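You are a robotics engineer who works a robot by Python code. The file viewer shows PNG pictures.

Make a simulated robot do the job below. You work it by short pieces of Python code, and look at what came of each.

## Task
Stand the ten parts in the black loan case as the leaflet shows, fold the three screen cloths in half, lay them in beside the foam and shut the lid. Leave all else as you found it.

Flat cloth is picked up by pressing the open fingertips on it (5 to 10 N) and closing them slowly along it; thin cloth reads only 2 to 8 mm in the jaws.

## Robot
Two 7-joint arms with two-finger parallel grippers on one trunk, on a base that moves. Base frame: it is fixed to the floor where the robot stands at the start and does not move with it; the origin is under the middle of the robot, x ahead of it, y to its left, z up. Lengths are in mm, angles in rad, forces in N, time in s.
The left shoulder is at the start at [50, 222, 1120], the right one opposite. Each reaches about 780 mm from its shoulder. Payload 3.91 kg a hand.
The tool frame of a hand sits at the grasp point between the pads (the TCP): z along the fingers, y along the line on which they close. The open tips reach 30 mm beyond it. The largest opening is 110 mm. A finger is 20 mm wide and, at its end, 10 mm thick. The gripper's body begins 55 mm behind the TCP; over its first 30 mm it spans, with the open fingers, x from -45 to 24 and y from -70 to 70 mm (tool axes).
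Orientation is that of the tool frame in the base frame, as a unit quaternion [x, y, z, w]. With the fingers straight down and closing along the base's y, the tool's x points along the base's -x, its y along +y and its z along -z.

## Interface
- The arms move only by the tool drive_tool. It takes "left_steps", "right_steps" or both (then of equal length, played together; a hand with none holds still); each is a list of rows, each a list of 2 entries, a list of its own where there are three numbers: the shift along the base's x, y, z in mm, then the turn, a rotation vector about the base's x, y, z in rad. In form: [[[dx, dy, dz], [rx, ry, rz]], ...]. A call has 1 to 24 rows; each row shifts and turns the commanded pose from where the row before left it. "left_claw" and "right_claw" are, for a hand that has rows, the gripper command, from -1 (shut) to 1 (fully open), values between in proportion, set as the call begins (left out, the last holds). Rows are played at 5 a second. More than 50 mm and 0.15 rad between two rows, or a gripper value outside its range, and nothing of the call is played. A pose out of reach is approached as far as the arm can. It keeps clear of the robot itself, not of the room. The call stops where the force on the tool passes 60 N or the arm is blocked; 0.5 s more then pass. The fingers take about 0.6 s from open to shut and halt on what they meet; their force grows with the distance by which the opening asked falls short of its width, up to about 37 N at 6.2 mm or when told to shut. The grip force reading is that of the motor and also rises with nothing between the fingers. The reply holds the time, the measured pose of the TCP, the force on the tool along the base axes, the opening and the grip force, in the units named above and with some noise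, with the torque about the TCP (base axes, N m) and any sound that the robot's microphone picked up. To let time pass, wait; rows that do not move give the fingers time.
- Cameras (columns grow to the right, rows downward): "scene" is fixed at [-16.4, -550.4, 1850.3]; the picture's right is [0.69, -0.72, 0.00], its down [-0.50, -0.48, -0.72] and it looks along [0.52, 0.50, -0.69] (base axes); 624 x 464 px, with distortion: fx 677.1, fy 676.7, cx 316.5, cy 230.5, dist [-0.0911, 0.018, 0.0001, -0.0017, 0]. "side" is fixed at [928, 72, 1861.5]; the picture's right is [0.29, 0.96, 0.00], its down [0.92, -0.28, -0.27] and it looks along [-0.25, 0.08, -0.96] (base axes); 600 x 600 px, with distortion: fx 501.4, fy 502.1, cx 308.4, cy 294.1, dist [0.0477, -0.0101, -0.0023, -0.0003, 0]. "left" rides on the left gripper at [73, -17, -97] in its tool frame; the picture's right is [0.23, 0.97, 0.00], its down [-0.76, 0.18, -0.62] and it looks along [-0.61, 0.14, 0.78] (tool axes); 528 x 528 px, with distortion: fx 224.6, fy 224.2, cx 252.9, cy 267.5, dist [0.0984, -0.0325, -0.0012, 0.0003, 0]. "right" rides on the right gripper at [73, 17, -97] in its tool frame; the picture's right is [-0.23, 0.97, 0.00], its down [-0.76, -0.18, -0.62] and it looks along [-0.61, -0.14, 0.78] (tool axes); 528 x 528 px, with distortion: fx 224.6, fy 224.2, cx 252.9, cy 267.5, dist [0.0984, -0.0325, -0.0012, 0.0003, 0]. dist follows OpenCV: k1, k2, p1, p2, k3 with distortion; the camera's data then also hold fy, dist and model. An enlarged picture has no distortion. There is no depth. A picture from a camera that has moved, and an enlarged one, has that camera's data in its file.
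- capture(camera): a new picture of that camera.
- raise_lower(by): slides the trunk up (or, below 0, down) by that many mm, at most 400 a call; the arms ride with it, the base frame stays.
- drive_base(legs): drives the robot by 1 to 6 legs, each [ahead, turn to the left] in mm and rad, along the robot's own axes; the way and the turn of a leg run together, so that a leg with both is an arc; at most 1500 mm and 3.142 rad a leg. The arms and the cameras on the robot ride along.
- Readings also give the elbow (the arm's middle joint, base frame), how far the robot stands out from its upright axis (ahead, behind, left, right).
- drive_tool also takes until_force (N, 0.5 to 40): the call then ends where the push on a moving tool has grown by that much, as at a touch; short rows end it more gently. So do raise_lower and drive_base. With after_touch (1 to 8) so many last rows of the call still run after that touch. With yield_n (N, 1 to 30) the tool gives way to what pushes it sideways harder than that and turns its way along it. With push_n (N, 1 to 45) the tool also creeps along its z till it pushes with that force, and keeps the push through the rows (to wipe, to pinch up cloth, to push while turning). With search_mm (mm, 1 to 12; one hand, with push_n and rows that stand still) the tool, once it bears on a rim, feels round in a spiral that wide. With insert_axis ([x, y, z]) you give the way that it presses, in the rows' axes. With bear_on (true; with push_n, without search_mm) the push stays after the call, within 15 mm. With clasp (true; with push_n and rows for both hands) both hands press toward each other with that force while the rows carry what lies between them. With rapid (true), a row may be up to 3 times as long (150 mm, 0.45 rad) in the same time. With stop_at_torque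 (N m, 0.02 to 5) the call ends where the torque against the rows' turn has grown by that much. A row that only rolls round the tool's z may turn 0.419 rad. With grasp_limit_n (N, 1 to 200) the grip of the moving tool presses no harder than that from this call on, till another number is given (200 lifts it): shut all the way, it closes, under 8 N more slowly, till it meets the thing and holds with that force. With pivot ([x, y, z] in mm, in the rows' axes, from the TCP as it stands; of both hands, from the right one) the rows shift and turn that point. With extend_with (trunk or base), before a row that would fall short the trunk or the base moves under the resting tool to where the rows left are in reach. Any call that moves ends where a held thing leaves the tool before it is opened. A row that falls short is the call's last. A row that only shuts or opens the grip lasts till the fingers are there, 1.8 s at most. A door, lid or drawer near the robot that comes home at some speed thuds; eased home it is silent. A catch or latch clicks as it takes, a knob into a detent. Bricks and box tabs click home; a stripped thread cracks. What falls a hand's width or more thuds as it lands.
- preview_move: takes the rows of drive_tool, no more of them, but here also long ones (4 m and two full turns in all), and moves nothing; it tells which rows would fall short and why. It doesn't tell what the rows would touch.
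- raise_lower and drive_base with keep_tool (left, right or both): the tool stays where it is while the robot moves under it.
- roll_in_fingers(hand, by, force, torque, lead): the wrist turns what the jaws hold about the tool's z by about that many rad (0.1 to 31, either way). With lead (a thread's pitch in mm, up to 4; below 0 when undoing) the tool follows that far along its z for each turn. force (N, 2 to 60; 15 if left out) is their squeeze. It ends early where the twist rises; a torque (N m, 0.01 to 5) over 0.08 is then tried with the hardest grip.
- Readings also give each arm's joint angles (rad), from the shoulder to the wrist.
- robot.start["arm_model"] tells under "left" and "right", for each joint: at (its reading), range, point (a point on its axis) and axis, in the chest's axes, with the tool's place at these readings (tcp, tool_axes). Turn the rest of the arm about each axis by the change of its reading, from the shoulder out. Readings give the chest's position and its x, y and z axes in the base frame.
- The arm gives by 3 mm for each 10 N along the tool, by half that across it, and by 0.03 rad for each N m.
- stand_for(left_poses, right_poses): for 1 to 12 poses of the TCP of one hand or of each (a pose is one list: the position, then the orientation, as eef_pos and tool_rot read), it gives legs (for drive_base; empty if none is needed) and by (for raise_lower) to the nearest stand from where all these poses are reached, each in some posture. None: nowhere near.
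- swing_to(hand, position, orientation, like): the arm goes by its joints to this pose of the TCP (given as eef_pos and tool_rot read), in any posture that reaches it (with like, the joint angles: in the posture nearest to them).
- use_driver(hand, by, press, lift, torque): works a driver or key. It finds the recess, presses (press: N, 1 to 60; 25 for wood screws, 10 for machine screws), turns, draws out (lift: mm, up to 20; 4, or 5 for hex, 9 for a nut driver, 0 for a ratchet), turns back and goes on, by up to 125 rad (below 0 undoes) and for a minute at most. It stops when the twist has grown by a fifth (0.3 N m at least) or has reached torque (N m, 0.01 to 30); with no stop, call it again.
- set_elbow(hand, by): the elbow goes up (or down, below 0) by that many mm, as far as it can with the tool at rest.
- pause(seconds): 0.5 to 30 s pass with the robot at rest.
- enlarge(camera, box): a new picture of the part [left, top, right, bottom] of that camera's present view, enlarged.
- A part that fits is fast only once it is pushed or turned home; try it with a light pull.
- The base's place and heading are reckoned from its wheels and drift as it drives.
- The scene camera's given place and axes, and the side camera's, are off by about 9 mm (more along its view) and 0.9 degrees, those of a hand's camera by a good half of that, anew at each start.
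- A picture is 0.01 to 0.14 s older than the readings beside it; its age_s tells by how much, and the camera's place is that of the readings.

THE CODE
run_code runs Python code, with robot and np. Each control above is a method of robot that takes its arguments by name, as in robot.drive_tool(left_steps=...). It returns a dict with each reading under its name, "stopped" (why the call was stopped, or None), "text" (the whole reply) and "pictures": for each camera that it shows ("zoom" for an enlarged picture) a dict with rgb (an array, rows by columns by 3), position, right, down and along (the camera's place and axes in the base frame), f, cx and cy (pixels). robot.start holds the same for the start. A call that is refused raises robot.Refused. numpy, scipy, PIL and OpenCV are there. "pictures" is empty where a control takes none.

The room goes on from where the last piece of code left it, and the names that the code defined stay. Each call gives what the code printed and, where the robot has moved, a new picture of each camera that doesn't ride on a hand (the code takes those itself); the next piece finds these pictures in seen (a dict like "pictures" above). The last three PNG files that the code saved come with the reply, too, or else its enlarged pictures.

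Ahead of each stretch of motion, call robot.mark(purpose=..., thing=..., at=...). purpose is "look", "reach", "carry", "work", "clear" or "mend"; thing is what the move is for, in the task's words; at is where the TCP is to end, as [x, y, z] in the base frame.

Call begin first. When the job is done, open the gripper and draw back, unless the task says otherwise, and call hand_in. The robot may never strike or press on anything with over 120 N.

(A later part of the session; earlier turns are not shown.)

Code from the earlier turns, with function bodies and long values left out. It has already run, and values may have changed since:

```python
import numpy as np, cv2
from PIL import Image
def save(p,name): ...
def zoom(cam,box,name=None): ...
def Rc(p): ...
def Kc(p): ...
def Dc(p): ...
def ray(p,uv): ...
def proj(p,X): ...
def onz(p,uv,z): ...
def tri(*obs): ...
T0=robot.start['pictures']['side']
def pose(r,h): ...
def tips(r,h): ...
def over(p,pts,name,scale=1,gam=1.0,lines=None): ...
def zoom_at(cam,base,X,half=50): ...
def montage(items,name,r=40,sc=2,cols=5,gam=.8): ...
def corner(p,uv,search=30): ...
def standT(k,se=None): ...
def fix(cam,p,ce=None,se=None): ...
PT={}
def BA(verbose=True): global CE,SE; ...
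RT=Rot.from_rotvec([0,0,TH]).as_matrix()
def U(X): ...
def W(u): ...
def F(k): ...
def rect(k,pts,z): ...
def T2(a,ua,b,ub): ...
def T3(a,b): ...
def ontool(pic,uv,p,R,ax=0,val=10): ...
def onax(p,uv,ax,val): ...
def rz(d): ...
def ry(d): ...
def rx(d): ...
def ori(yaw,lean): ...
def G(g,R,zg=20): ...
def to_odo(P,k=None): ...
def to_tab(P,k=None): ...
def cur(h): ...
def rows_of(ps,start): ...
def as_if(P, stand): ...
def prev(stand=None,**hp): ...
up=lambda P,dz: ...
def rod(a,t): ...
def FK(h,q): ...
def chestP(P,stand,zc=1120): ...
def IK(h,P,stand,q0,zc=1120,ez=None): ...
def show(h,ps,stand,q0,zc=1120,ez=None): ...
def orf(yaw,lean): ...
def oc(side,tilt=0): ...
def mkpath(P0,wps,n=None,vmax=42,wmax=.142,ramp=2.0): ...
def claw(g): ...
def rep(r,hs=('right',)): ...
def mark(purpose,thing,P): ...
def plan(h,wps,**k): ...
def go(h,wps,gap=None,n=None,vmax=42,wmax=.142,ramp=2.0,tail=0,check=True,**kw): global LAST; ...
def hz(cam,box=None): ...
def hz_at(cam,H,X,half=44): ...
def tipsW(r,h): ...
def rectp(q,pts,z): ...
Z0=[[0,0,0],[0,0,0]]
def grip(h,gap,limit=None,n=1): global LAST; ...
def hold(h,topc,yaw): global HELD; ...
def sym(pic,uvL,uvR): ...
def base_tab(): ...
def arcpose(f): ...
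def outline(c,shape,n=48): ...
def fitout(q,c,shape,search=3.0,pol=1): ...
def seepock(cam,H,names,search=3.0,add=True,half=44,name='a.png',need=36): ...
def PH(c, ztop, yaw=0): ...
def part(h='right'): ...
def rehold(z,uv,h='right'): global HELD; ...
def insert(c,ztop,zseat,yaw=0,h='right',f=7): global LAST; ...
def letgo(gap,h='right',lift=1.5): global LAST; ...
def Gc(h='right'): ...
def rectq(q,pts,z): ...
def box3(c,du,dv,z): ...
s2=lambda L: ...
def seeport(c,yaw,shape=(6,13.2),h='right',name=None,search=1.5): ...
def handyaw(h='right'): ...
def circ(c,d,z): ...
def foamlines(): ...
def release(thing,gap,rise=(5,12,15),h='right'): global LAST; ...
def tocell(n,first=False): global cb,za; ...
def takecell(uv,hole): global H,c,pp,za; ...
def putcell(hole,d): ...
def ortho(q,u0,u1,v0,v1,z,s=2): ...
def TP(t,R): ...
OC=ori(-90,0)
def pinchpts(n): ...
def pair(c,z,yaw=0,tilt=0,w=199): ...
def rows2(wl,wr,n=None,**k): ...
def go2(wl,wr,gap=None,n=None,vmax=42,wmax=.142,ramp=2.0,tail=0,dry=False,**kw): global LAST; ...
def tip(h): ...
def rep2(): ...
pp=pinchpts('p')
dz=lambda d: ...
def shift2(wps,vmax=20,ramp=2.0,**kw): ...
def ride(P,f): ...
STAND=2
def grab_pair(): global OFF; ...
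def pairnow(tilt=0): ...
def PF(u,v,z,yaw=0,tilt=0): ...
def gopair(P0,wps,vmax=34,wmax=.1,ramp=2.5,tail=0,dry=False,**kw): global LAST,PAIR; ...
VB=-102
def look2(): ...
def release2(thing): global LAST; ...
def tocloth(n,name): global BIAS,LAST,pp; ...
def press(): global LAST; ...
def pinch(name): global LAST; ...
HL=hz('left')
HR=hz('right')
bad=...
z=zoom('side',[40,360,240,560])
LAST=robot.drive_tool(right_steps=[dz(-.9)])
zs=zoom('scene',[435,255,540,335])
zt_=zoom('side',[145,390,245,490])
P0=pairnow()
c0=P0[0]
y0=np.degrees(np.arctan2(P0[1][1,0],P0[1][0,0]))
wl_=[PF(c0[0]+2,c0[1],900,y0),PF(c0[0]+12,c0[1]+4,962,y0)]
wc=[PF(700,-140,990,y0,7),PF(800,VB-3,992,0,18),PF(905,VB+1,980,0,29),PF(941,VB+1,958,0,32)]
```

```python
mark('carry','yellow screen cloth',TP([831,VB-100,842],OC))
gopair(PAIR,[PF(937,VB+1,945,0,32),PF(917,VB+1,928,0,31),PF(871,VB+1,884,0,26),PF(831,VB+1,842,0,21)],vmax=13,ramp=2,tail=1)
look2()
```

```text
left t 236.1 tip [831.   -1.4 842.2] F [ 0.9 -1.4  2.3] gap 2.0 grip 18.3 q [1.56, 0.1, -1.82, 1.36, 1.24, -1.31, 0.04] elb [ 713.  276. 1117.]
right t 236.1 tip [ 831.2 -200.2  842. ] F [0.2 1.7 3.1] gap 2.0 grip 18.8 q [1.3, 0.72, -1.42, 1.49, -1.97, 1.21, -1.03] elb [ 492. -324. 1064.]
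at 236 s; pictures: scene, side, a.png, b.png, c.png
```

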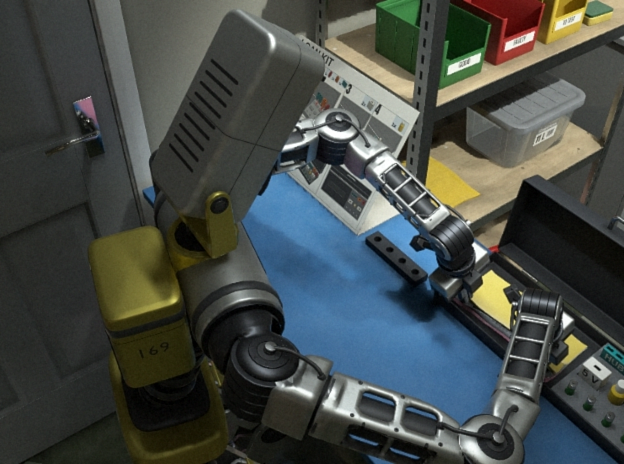

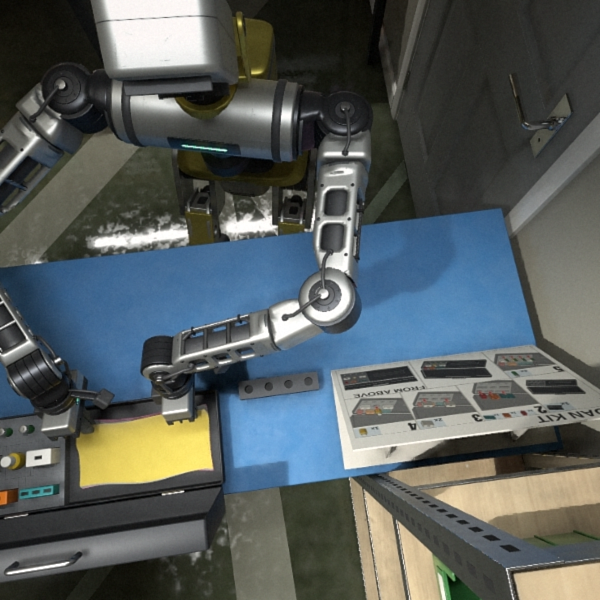

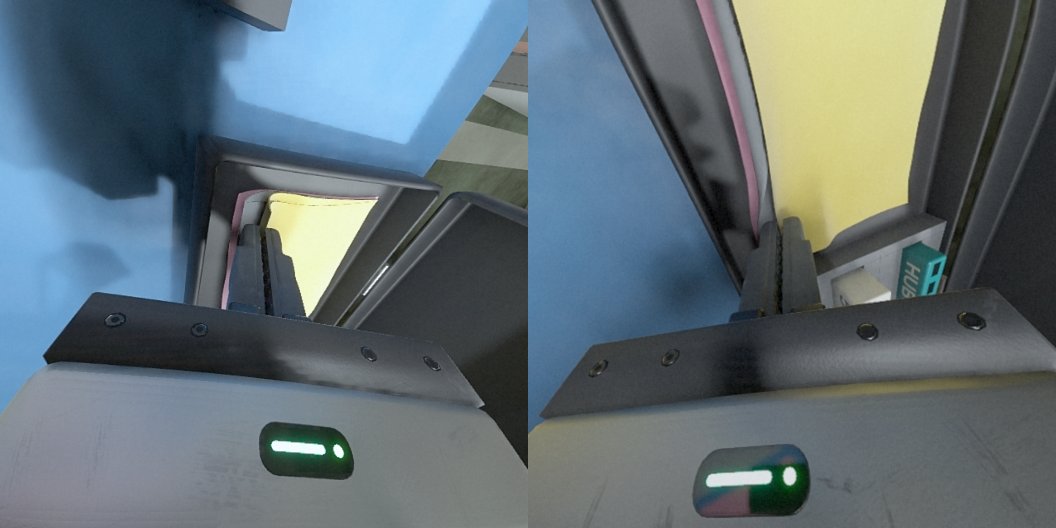

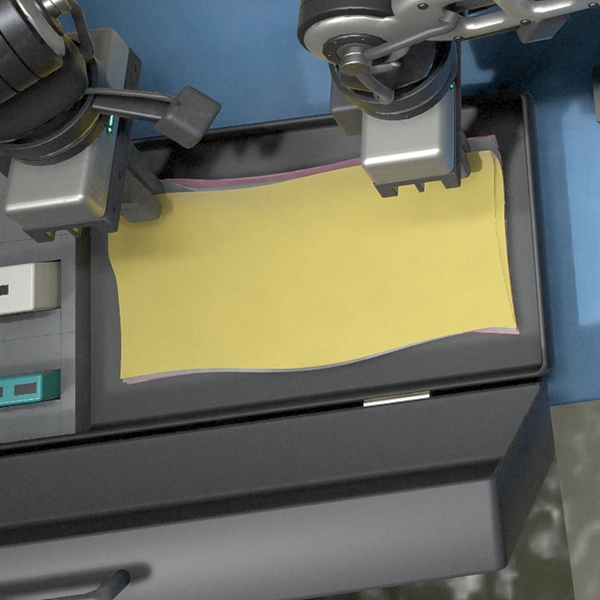

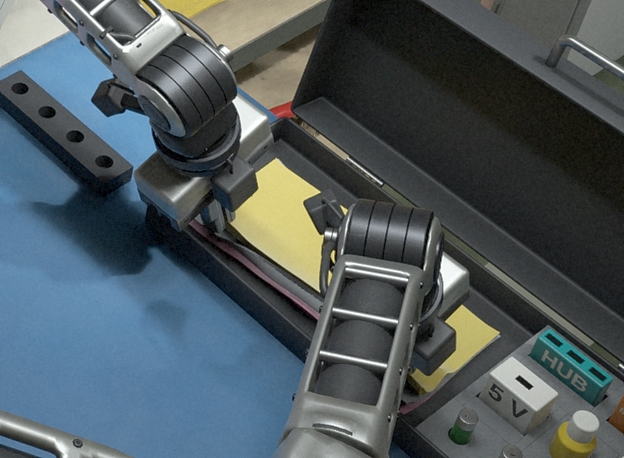

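```python
release2('yellow screen cloth')
zt_=zoom('side',[0,510,100,600]);over(zt_,None,'a.png',gam=.7)
zs=zoom('scene',[530,165,624,260]);over(zs,None,'b.png',gam=.7)
z=zoom('side',[40,360,240,560]);over(z,None,'c.png',gam=.7)
```

```text
left t 238.2 tip [815.6  -0.7 890.5] F [ 0.3 -0.8 -1.3] gap 14.0 grip 0.0 q [1.64, 0.13, -1.75, 1.46, 1.29, -1.41, 0.06] elb [ 713.  284. 1142.]
right t 238.2 tip [ 816.6 -200.   890. ] F [0.5 1.  0. ] gap 14.0 grip 0.0 q [1.37, 0.77, -1.38, 1.59, -1.92, 1.31, -1.0] elb [ 483. -335. 1083.]
at 238 s; pictures: scene, side, a.png, b.png, c.png
```

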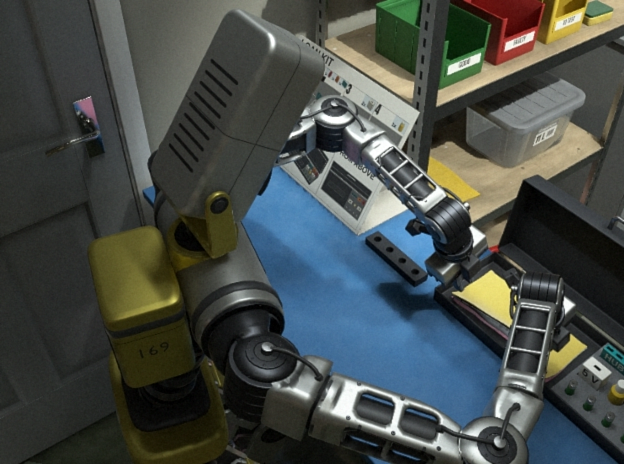

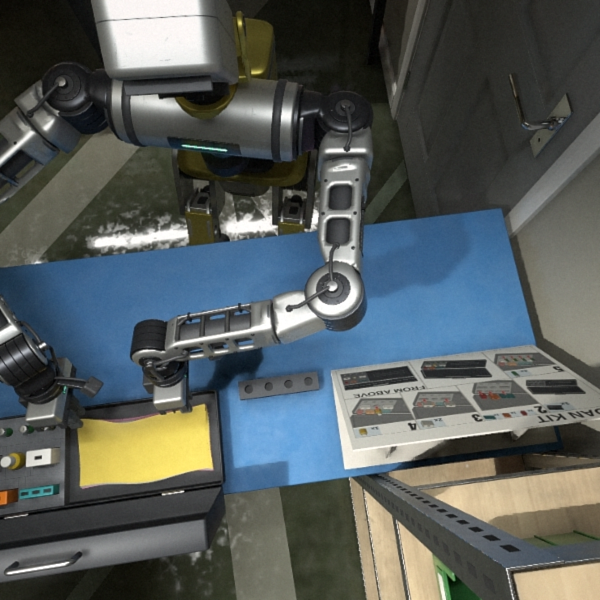

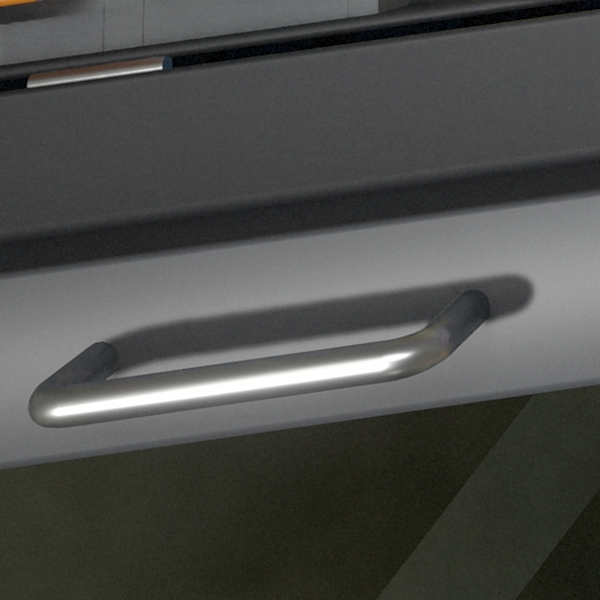

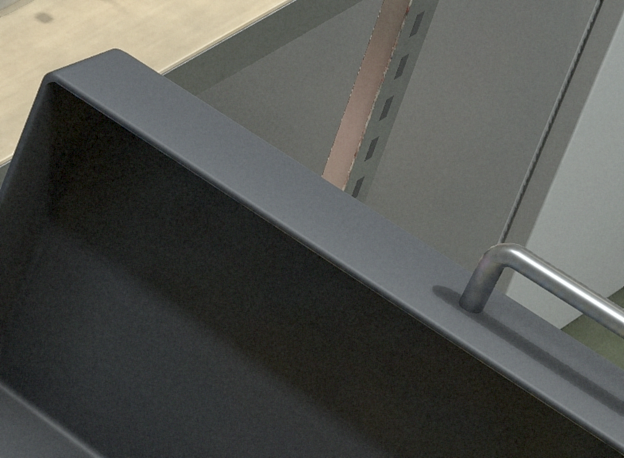

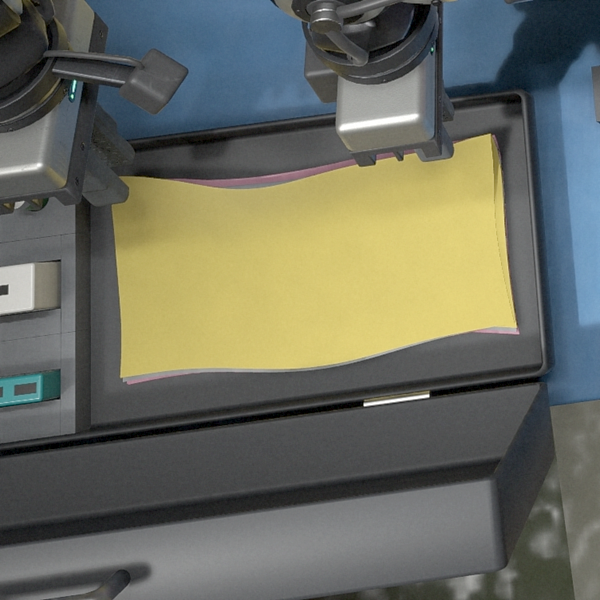

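```python
def line_uz(*obs):
    A=[];b=[]
    for q,uv in obs:
        o,d=ray(q,uv);o=U(o);d=U(d);n=np.array([d[2],-d[0]]);n/=np.linalg.norm(n);A.append(n);b.append(n@o[[0,2]])
    return np.linalg.lstsq(np.array(A),np.array(b),rcond=None)[0]
qs,qt=fix('scene',zs),fix('side',zt_)
bar=line_uz((qt,(230,385.5)),(qs,(580,299)));print('bar',bar,line_uz((qt,(350,366)),(qs,(540,272))))
print('bar dia',U(onz(qt,(227,366),bar[1]))-U(onz(qt,(233,405),bar[1])))
X,e=tri((qs,(472,303)),(qt,(474,305)));print('foot L',U(X),e);print('foot R',U(onz(qt,(102,357),U(X)[2])))
zh=zoom('scene',[480,230,584,310]);zg=zoom('side',[130,450,230,550]);over(zh,None,'a.png',gam=.7);over(zg,None,'b.png',gam=.7)
print('rim top edge',line_uz((qt,(300,231)),(qs,(300,250))),'outer top edge',line_uz((qt,(300,425)),(qs,(300,165))))
```

```text
bar [1029.1 1048.8] [1028.3 1050.1]
bar dia [-8.6 -1.5  0. ]
foot L [1023.  -139.5 1024.2] [0.6, 0.6]
foot R [1022.5 -228.9 1024.2]
rim top edge [1000.9 1019.9] outer top edge [1044.9 1017.3]
at 238 s; pictures: a.png, b.png
```

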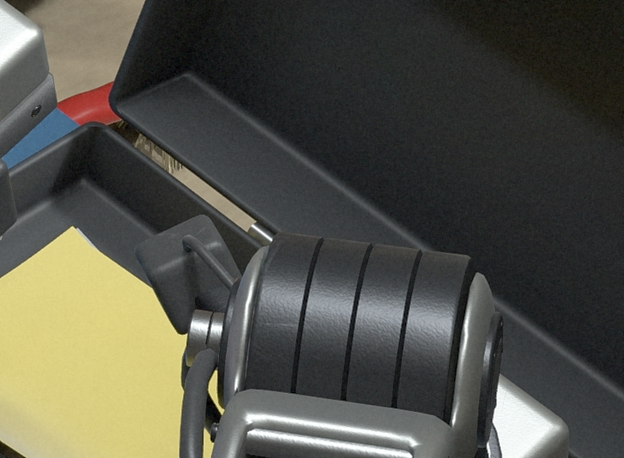

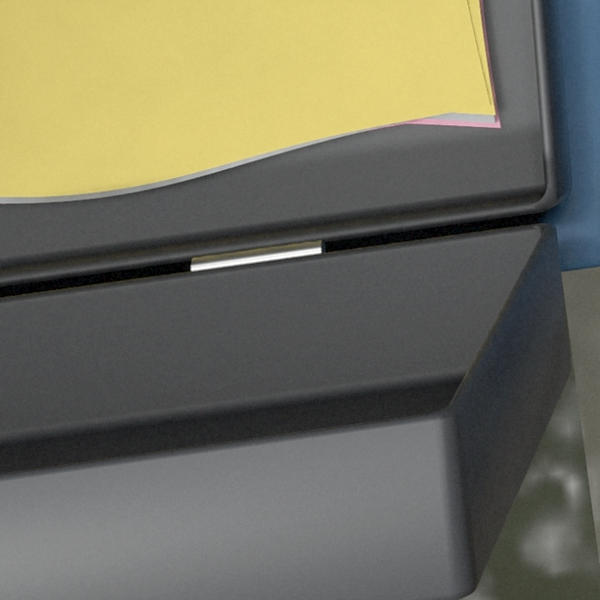

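```python
BAR=np.array([1028.8,-184,1049.4]);HG=np.array([968.5,-184,849.5]);TL=55
RL=ry(-TL)@OC;ax=RL[:,2]
def lidpose(a,bar=None): return G(HG+ry(-a)@((BAR if bar is None else bar)-HG),RL,20)
Ph=G(BAR-ax*42,RL,20)
wr=[TP([865,-195,1010],ry(-36)@OC),TP([960,-186,1082],ry(-52)@OC),Ph]
wl=[TP([750,70,945],ry(-12)@OC),TP([660,230,965],ori(-70,0))]
seq=mkpath(cur('right'),wr,n=8)+[lidpose(a) for a in (0,10,25,40,55,70,85,100)]+[G([700,-184,915],RL)]
print(robot.preview_move(right_steps=rows_of([to_odo(P) for P in seq],pose(LAST,'right')))['text'])
go2(wl,wr,dry=True,vmax=30)
show('right',seq[-10:],base_tab(),LAST['right_joint angles'],LAST['chest position'][2],1120);
```

```text
every row is in reach
12 every row is in reach
   [ 978. -184. 1085.] [1.54, 0.43, -1.24, 1.06, -2.12, 0.94, -1.14] err 0.0 elbow [ 554. -263. 1123.]
   [1012. -184. 1061.] [1.53, 0.29, -1.24, 0.78, -2.07, 0.83, -1.28] err 0.0 elbow [ 576. -226. 1119.]
   [ 977. -184. 1068.] [1.53, 0.45, -1.29, 1.08, -2.12, 0.9, -1.11] err 0.0 elbow [ 551. -267. 1119.]
   [ 922. -184. 1068.] [1.53, 0.64, -1.33, 1.43, -2.17, 0.96, -0.92] err 0.0 elbow [ 513. -309. 1118.]
   [ 870. -184. 1053.] [1.52, 0.8, -1.39, 1.7, -2.22, 0.98, -0.77] err 0.0 elbow [ 475. -340. 1118.]
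   [ 823. -184. 1025.] [1.52, 0.94, -1.48, 1.92, -2.31, 0.96, -0.62] err 0.0 elbow [ 439. -360. 1117.]
   [ 785. -184.  986.] [1.52, 1.04, -1.62, 2.07, -2.46, 0.9, -0.47] err 0.0 elbow [ 411. -372. 1115.]
   [ 758. -184.  938.] [1.52, 1.09, -1.8, 2.14, -2.68, 0.84, -0.28] err 0.0 elbow [ 397. -376. 1113.]
   [ 745. -184.  886.] [1.16, 1.1, -1.57, 2.12, -2.86, 0.83, -0.29] err 0.2 elbow [ 383. -374. 1063.]
   [ 684. -184.  926.] [1.4, 1.3, -1.78, 2.39, -2.83, 0.89, -0.23] err 0.0 elbow [ 335. -388. 1104.]
at 238 s; pictures: scene, side
```

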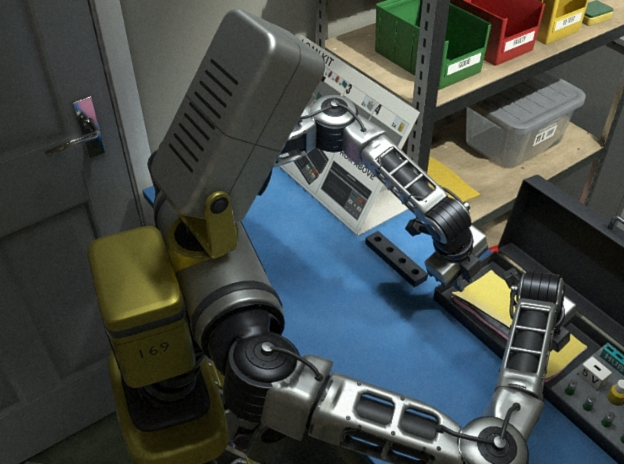

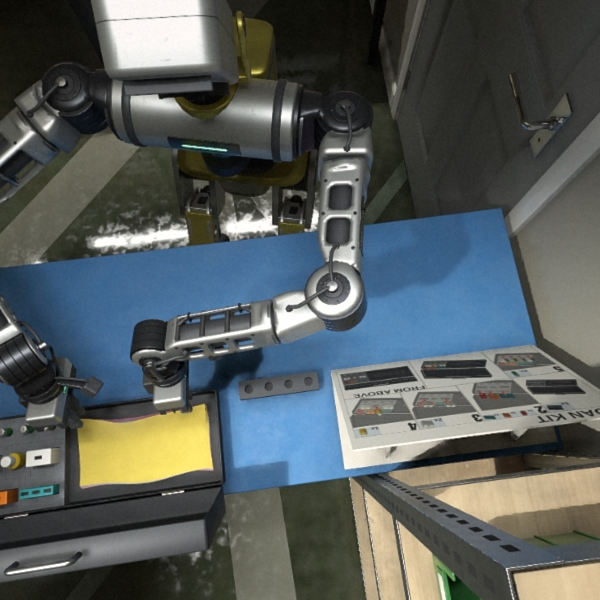

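```python
mark('reach','lid',Ph)
go2(wl,wr,vmax=30,left_claw=1,right_claw=claw(21))
H=hz('right');z=hz_at('right',H,W(BAR),130)
def cyl(c,r=4.4): return [W([[c[0]+r*np.cos(a),c[1]+s,c[2]+r*np.sin(a)] for s in(-35,35)]) for a in np.radians([55,235])]
over(fix('right',z),[W(BAR)],'a.png',gam=.6,scale=2,lines=cyl(BAR))
z=zoom('side',[0,370,230,520]);over(z,None,'b.png',gam=.7)
zs=zoom('scene',[524,330,624,464]);over(zs,None,'c.png',gam=.7)
```

```text
left t 241.1 tip [660.4 229.9 964.5] F [ 0.8 -2.8  0.8] gap 110.0 grip 0.0 q [1.8, 0.95, -1.57, 2.33, 1.79, -1.62, 0.4] elb [ 654.  517. 1166.]
right t 241.1 tip [1002.2 -184.5 1067.3] F [-1.2  2.9  1.4] gap 21.0 grip 0.0 q [1.56, 0.44, -1.28, 1.08, -2.1, 0.94, -1.11] elb [ 555. -268. 1126.]
at 241 s; pictures: scene, side, a.png, b.png, c.png
```

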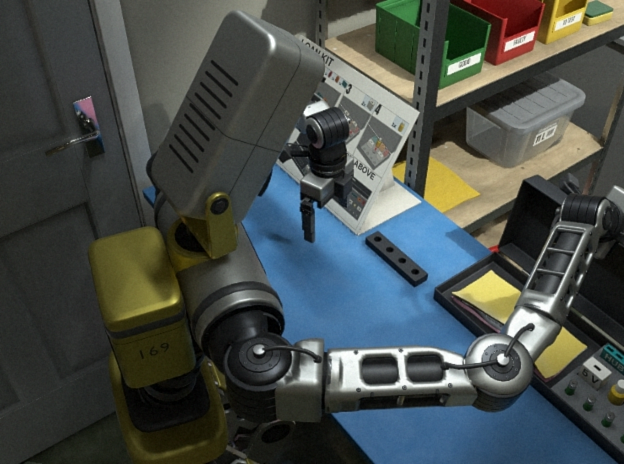

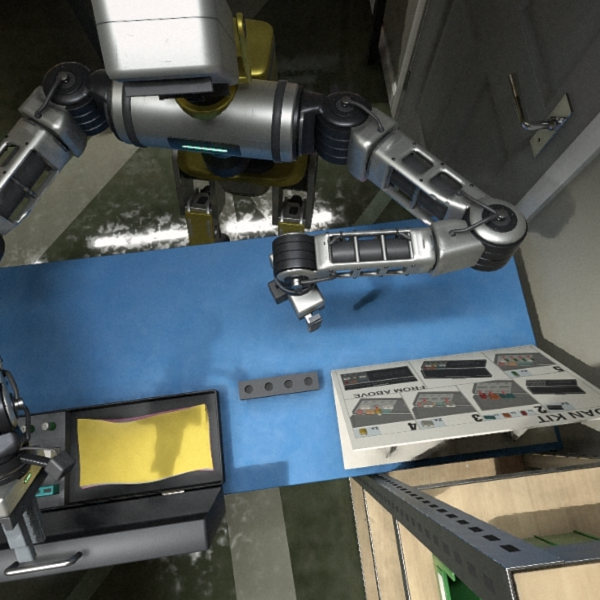

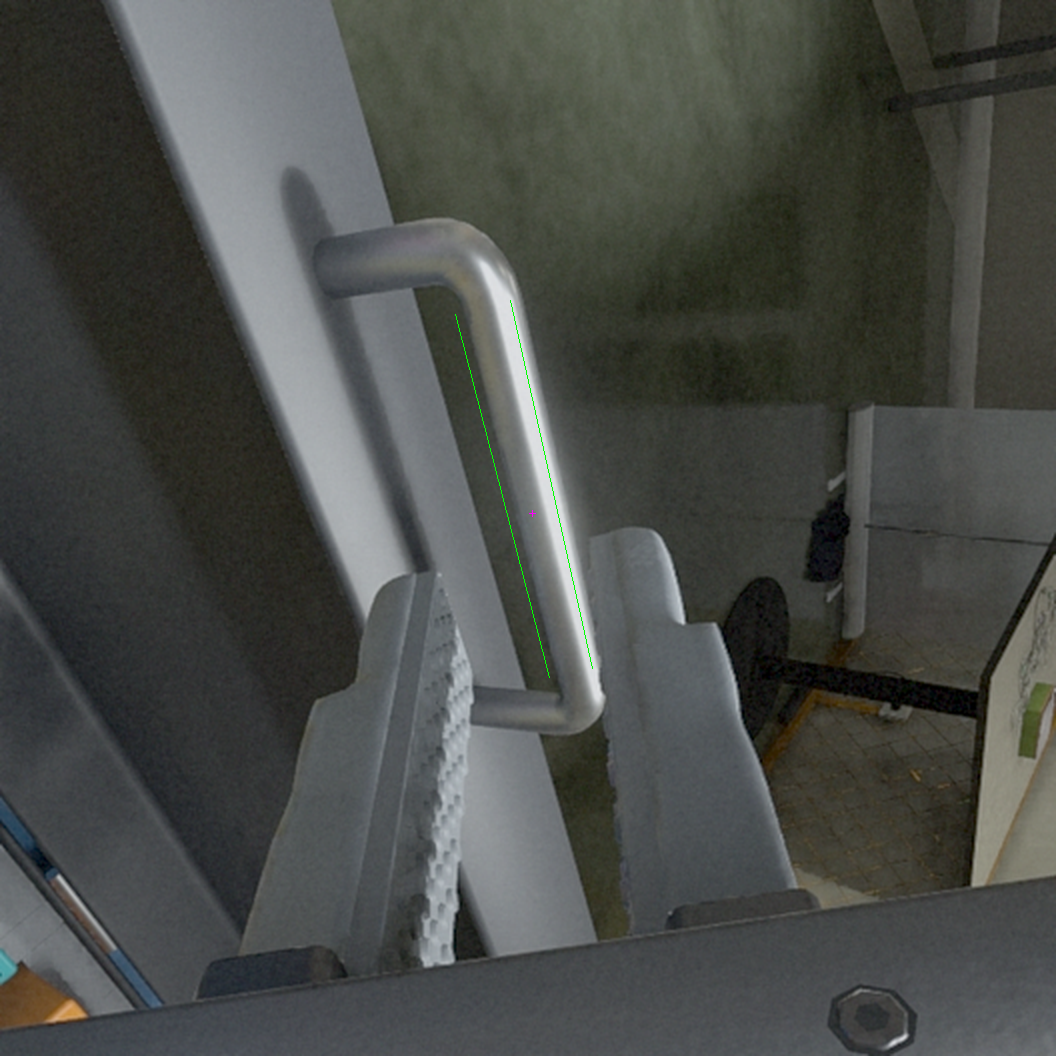

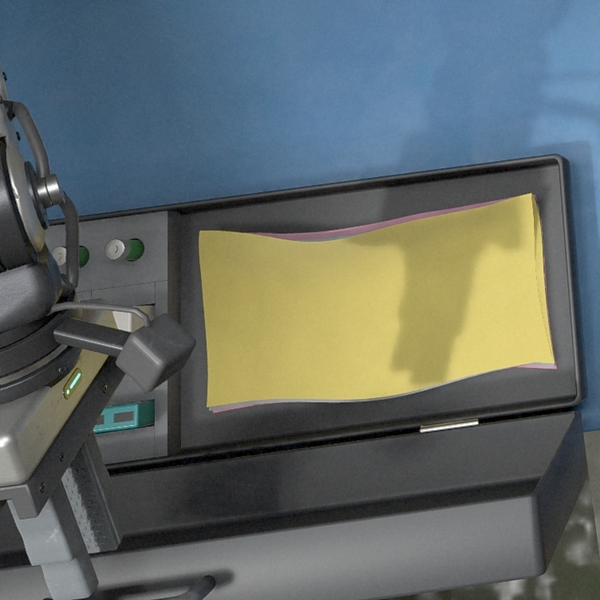

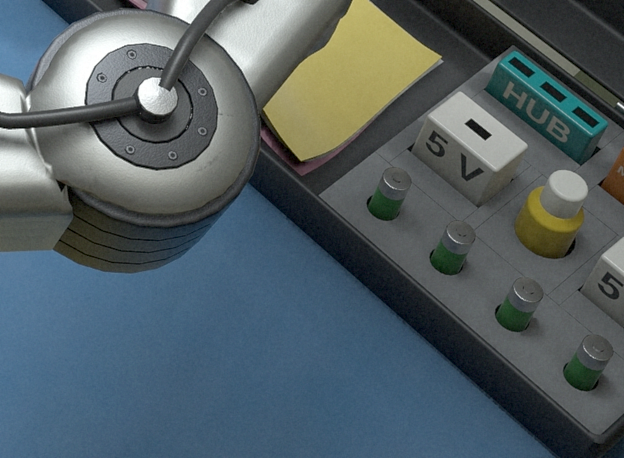

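```python
qz=fix('right',hz_at('right',H,W(BAR),130))
print('bar',line_uz((qz,s2([(538,490)])[0]),(qt,(230,385.5))),line_uz((qz,s2([(538,490)])[0]),(qt,(230,385.5)),(qs,(580,299))))
print('hinge',line_uz((qz,s2([(82,911)])[0]),(qt,(95,76))))
BAR=BAR+[.9,0,1.3];HG=HG+[.5,0,.8]
Pg=G(BAR,RL,20.5)
mark('reach','lid',Pg)
go('right',[Pg],vmax=12,ramp=1.5)
grip('right',0,limit=14)
H=hz('right');z=hz_at('right',H,W(BAR),130);over(fix('right',z),[W(BAR)],'a.png',gam=.6)
```

```text
bar [1028.6 1052.1] [1028.8 1050.4]
hinge [968.8 858.2]
right t 242.4 tcp [1013.3 -183.2 1062.6] G [1029.6 -183.2 1051.1] F [-0.9  3.1  1.2] gap 21.0 grip 0.0 q [1.54, 0.3, -1.27, 0.81, -2.05, 0.83, -1.26] elb [ 578. -232. 1122.] chest z 1123.3
["right joints allow a turn about the tool's z of: [4.538, -1.745]"]
right t 243.6 tcp [1013.3 -183.8 1062.6] G [1029.7 -183.7 1051.2] F [0.  3.3 1.1] gap 8.5 grip 24.5 q [1.54, 0.3, -1.27, 0.81, -2.05, 0.83, -1.25] elb [ 578. -233. 1121.] chest z 1123.3
["right joints allow a turn about the tool's z of: [4.538, -1.745]"]
at 244 s; pictures: scene, side, a.png
```

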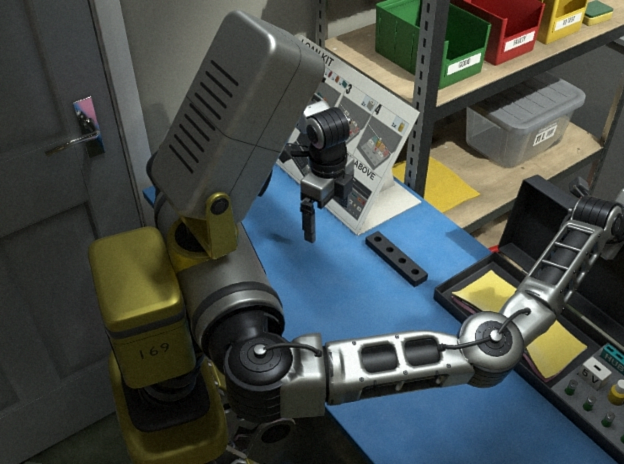

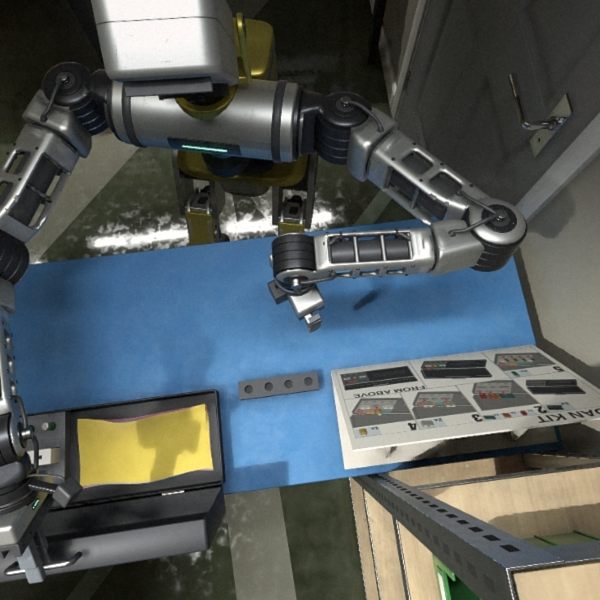

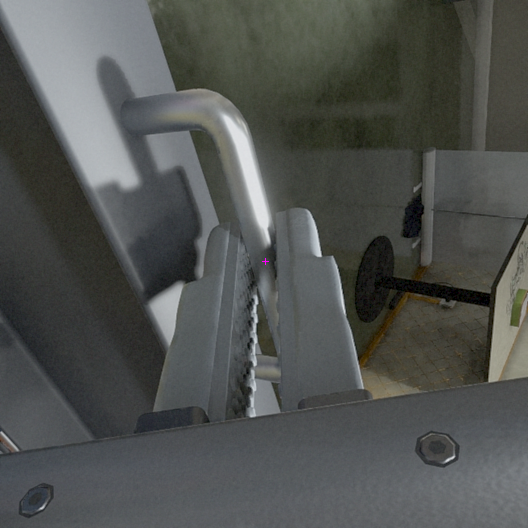

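```python
p,R=cur('right');BAR=p+R@[0,0,20.5]
def lidP(a):
    t=55-8*np.clip((a-45)/45,0,1);return G(HG+ry(-a)@(BAR-HG),ry(-t)@OC,20.5)
def arc_rows(a0,a1,n,ramp=2.0):
    k=np.arange(n)+.5;w=np.minimum(1,np.minimum(k,n-k)/ramp);aa=a0+np.cumsum(w)/w.sum()*(a1-a0)
    return rows_of([to_odo(lidP(a)) for a in aa],pose(LAST,'right'))
def casecheck():
    q=fix('side',zoom('side',[150,375,250,505]));return q
qa=casecheck()
mark('work','lid',lidP(100))
LAST=robot.drive_tool(right_steps=arc_rows(0,35,10));rep(LAST)
qb=casecheck();Image.fromarray((255*(np.hstack([qa['rgb'],qb['rgb']])/255.)**.7).astype(np.uint8)).save('b.png')
p,R=cur('right');H=hz('right');z=hz_at('right',H,W(p+R@[0,0,20.5]),130);over(fix('right',z),[W(p+R@[0,0,20.5])],'a.png',gam=.6)
```

```text
right t 246.0 tcp [ 887.2 -183.8 1062.2] G [ 903.6 -183.8 1050.8] F [1.  1.2 2.4] gap 8.5 grip 24.4 q [1.48, 0.75, -1.28, 1.63, -2.22, 1.02, -0.84] elb [ 492. -332. 1107.] chest z 1123.3
["right joints allow a turn about the tool's z of: [4.538, -2.793]"]
at 246 s; pictures: scene, side, b.png, a.png
```

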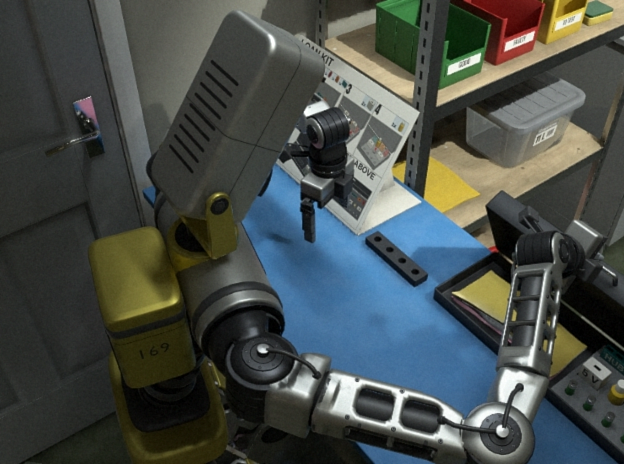

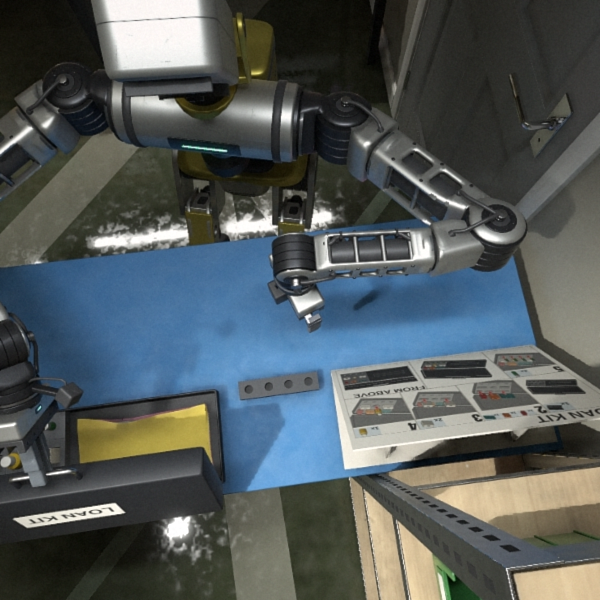

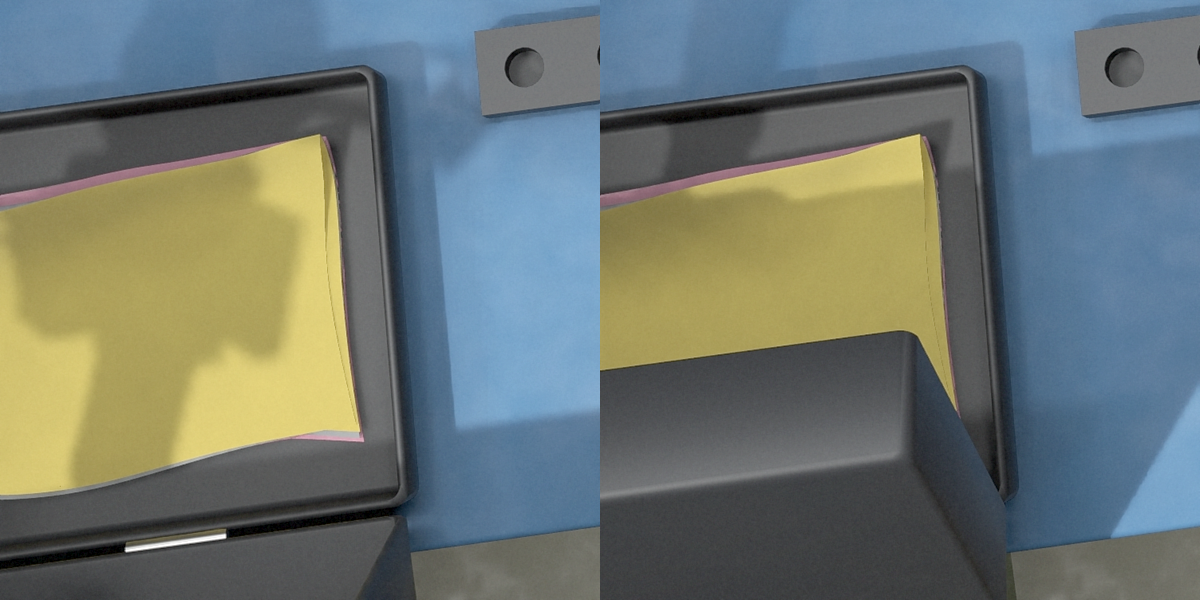

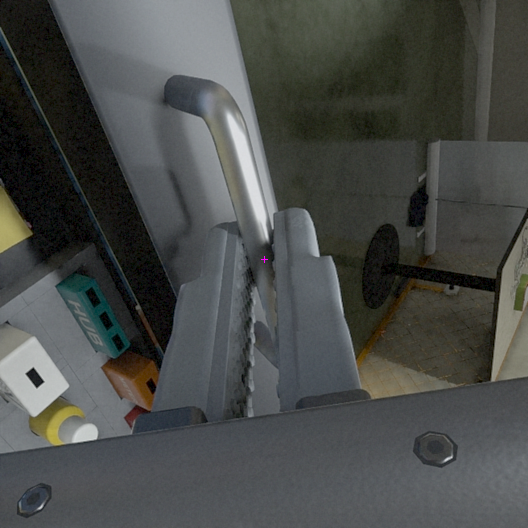

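```python
rows=arc_rows(35,94,15,ramp=3);t=robot.preview_move(right_steps=rows)['text'];assert 'every row' in t,t
mark('work','lid',lidP(100))
LAST=robot.drive_tool(right_steps=rows);rep(LAST)
p,R=cur('right');H=hz('right');z=hz_at('right',H,W(p+R@[0,0,20.5]),130);over(fix('right',z),[W(p+R@[0,0,20.5])],'a.png',gam=.6)
zs=zoom('scene',[420,240,624,464]);over(zs,None,'c.png',gam=.6)
```

```text
right t 249.4 tcp [ 749.2 -183.8  910. ] G [ 763.8 -183.9  896.3] F [0.2 2.5 0.6] gap 8.5 grip 24.1 q [1.17, 1.08, -1.41, 2.12, -2.52, 0.99, -0.55] elb [ 395. -375. 1064.] chest z 1123.2
["right joints allow a turn about the tool's z of: [4.538, -3.142]"]
at 249 s; pictures: scene, side, a.png, c.png
```

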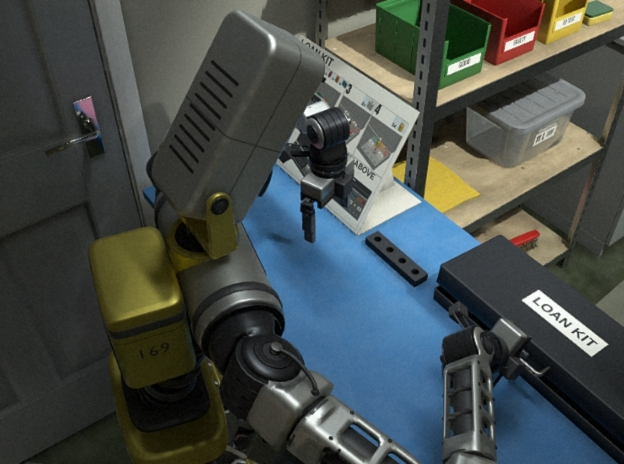

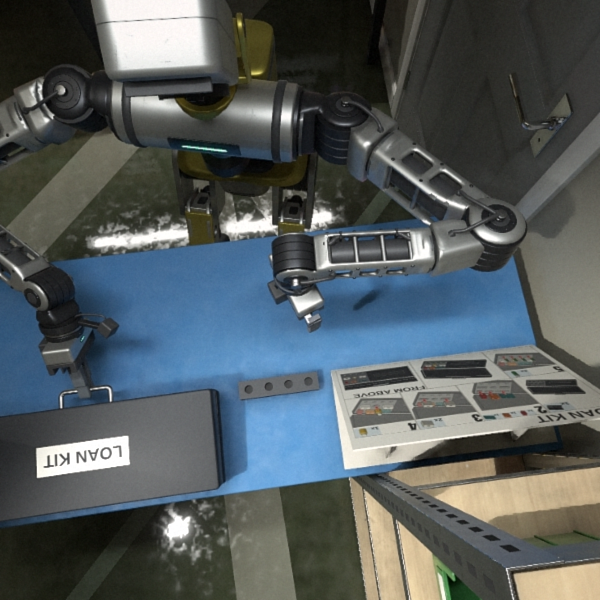

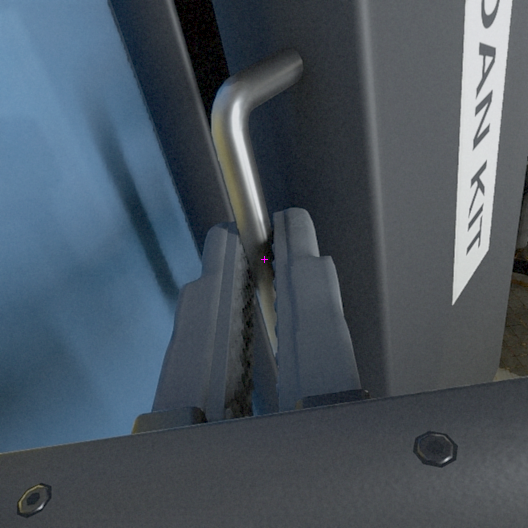

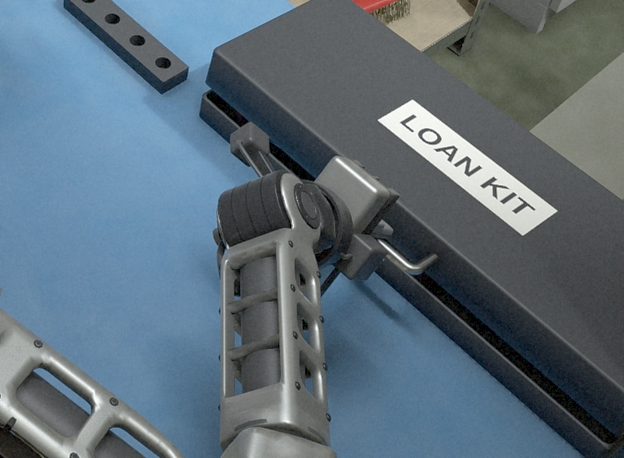

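```python
mark('work','lid',lidP(100.5))
LAST=robot.drive_tool(right_steps=arc_rows(94,101.6,9,ramp=1),until_force=8);rep(LAST);print(LAST['text'][:300])
p,R=cur('right');H=hz('right');z=hz_at('right',H,W(p+R@[0,0,20.5]),200);over(fix('right',z),None,'a.png',gam=.6,scale=2)
zs=zoom('scene',[420,240,624,464]);over(zs,None,'c.png',gam=.6)
```

```text
right t 251.8 tcp [ 746.1 -184.   889.7] G [ 760.7 -183.9  876.1] F [-2.1  2.8  2.1] gap 8.5 grip 24.4 q [1.11, 1.08, -1.42, 2.11, -2.58, 0.94, -0.52] elb [ 392. -373. 1055.] chest z 1123.2
STOPPED stopped in row 9 (right hand): the force on the tool changed by as much as was asked; the commanded pose now lies on the row's line, as far along as the tool got
["right joints allow a turn about the tool's z of: [4.538, -3.142]", 'heard: click', "stopped in row 9 (right hand): the force on the tool changed by as much as was asked; the commanded pose now lies on the row's line, as far along as the tool got"]
t: 251.8
left_eef_pos: [682.5, 114.8, 994.5]
left_tool_rot: [0.642, 0.767, 0.003, 0.002]
left_ft_force: [1.1, -1.8, 0.6]
left_moment: [0.22, 0.15, 0.08]
left_finger_gap: 110.0
left_grasp_force: 0.0
left_joint angles: [1.801, 0.951, -1.567, 2.327, 1.792, -1.621, 0.398]
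left_elbow: [726.1, 399.0, 1166
at 252 s; pictures: scene, side, a.png, c.png
```

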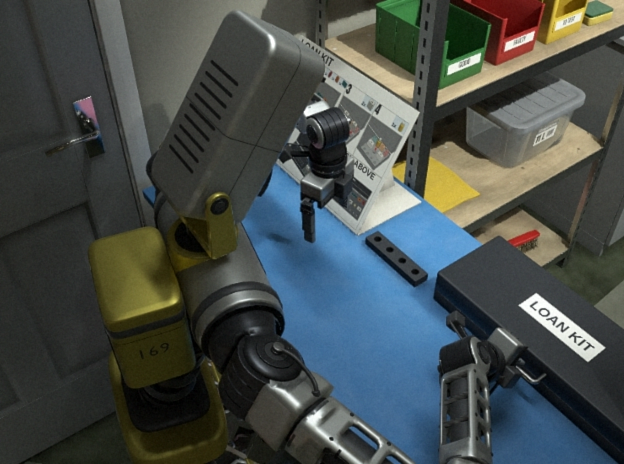

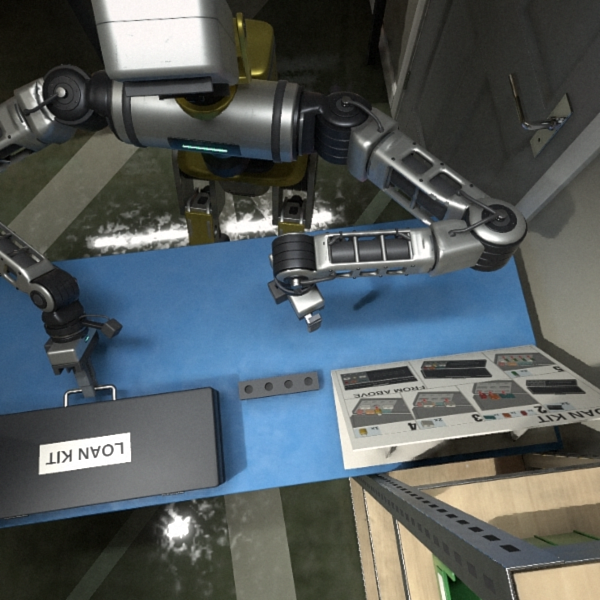

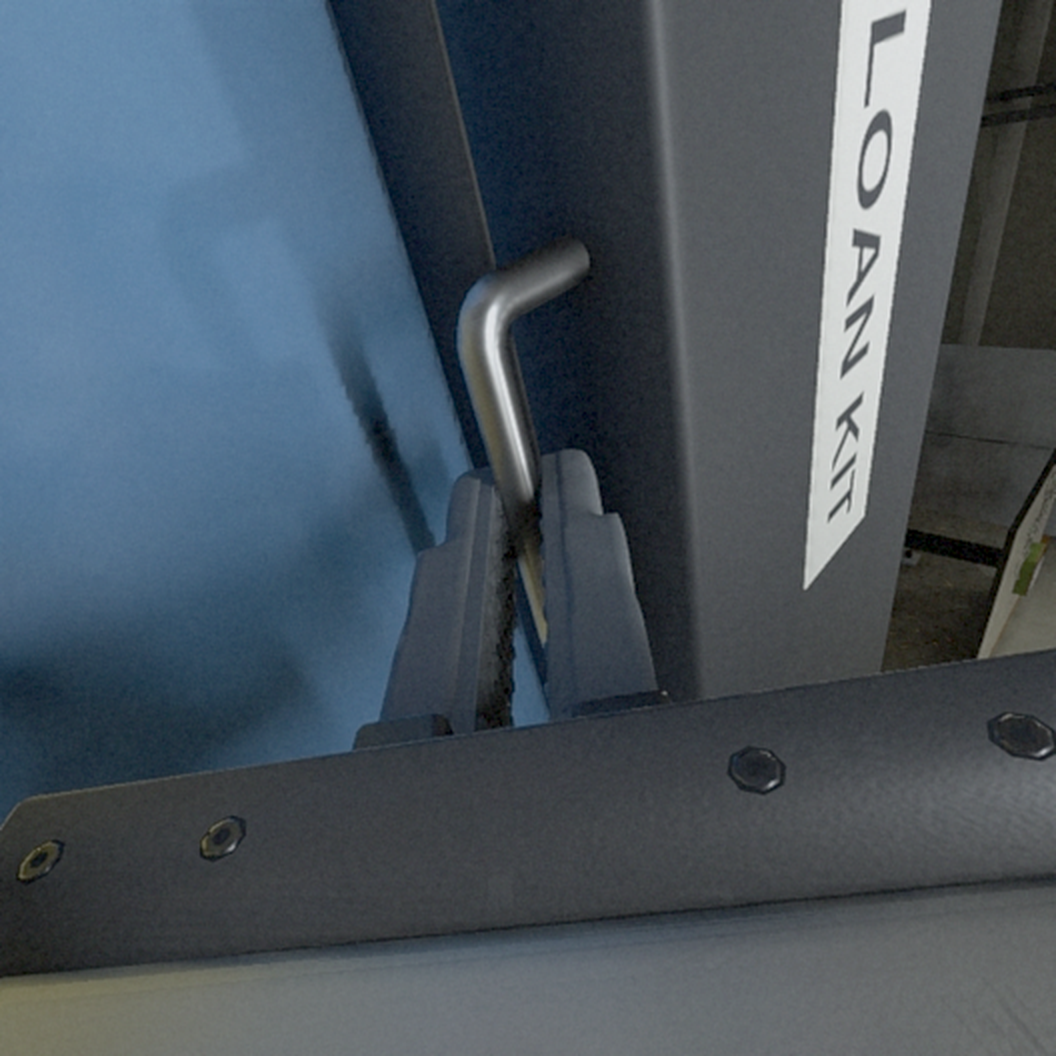

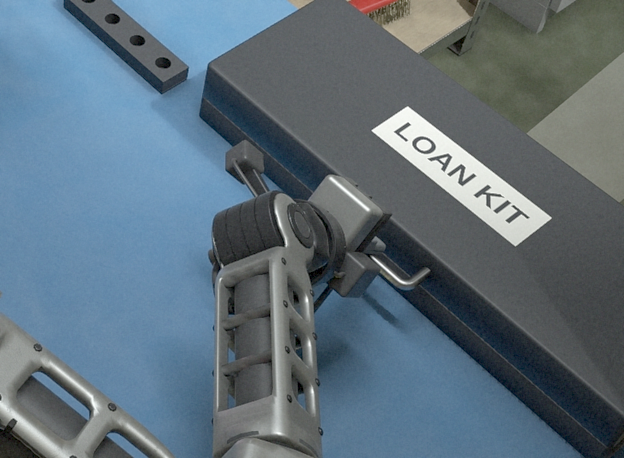

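```python
p,R=cur('right');Rs,_=standT(STAND);dd=Rs.T@RT@(-R[:,2])
Pe=G([690,-215,965],ry(-20)@OC)
mark('clear','lid',Pe)
LAST=robot.drive_tool(right_steps=[Z0,Z0]+[[(dd*s).tolist(),[0,0,0]] for s in(5,12,15)],right_claw=claw(19));rep(LAST)
go('right',[G([712,-195,930],ry(-36)@OC),Pe],gap=110,vmax=25,wmax=.1)
zs=zoom('scene',[420,230,624,464]);over(zs,None,'a.png',gam=.6)
zs=zoom('scene',[425,255,505,335]);over(zs,None,'b.png',gam=.55)
S1=robot.capture(camera='side')['pictures']['side'];Image.fromarray((S1['rgb']//2+T0['rgb']//2)).resize((1000,1000),Image.LANCZOS).save('c.png')
```

```text
right t 253.5 tcp [ 722.6 -183.   911.4] G [ 737.1 -183.   897.7] F [ 1.6  3.8 -1.2] gap 18.5 grip 0.0 q [1.13, 1.14, -1.39, 2.22, -2.53, 1.0, -0.52] elb [ 375. -380. 1067.] chest z 1123.2
["right joints allow a turn about the tool's z of: [4.712, -3.142]"]
right t 255.5 tcp [ 682.9 -214.8  983.4] G [ 689.8 -214.7  964.6] F [-0.2  3.3  2.4] gap 110.0 grip 0.0 q [1.43, 1.14, -1.27, 2.08, -1.76, 1.48, -0.89] elb [ 388. -382. 1109.] chest z 1123.2
["right joints allow a turn about the tool's z of: [3.84, -2.094]"]
at 255 s; pictures: scene, side, a.png, b.png, c.png
```

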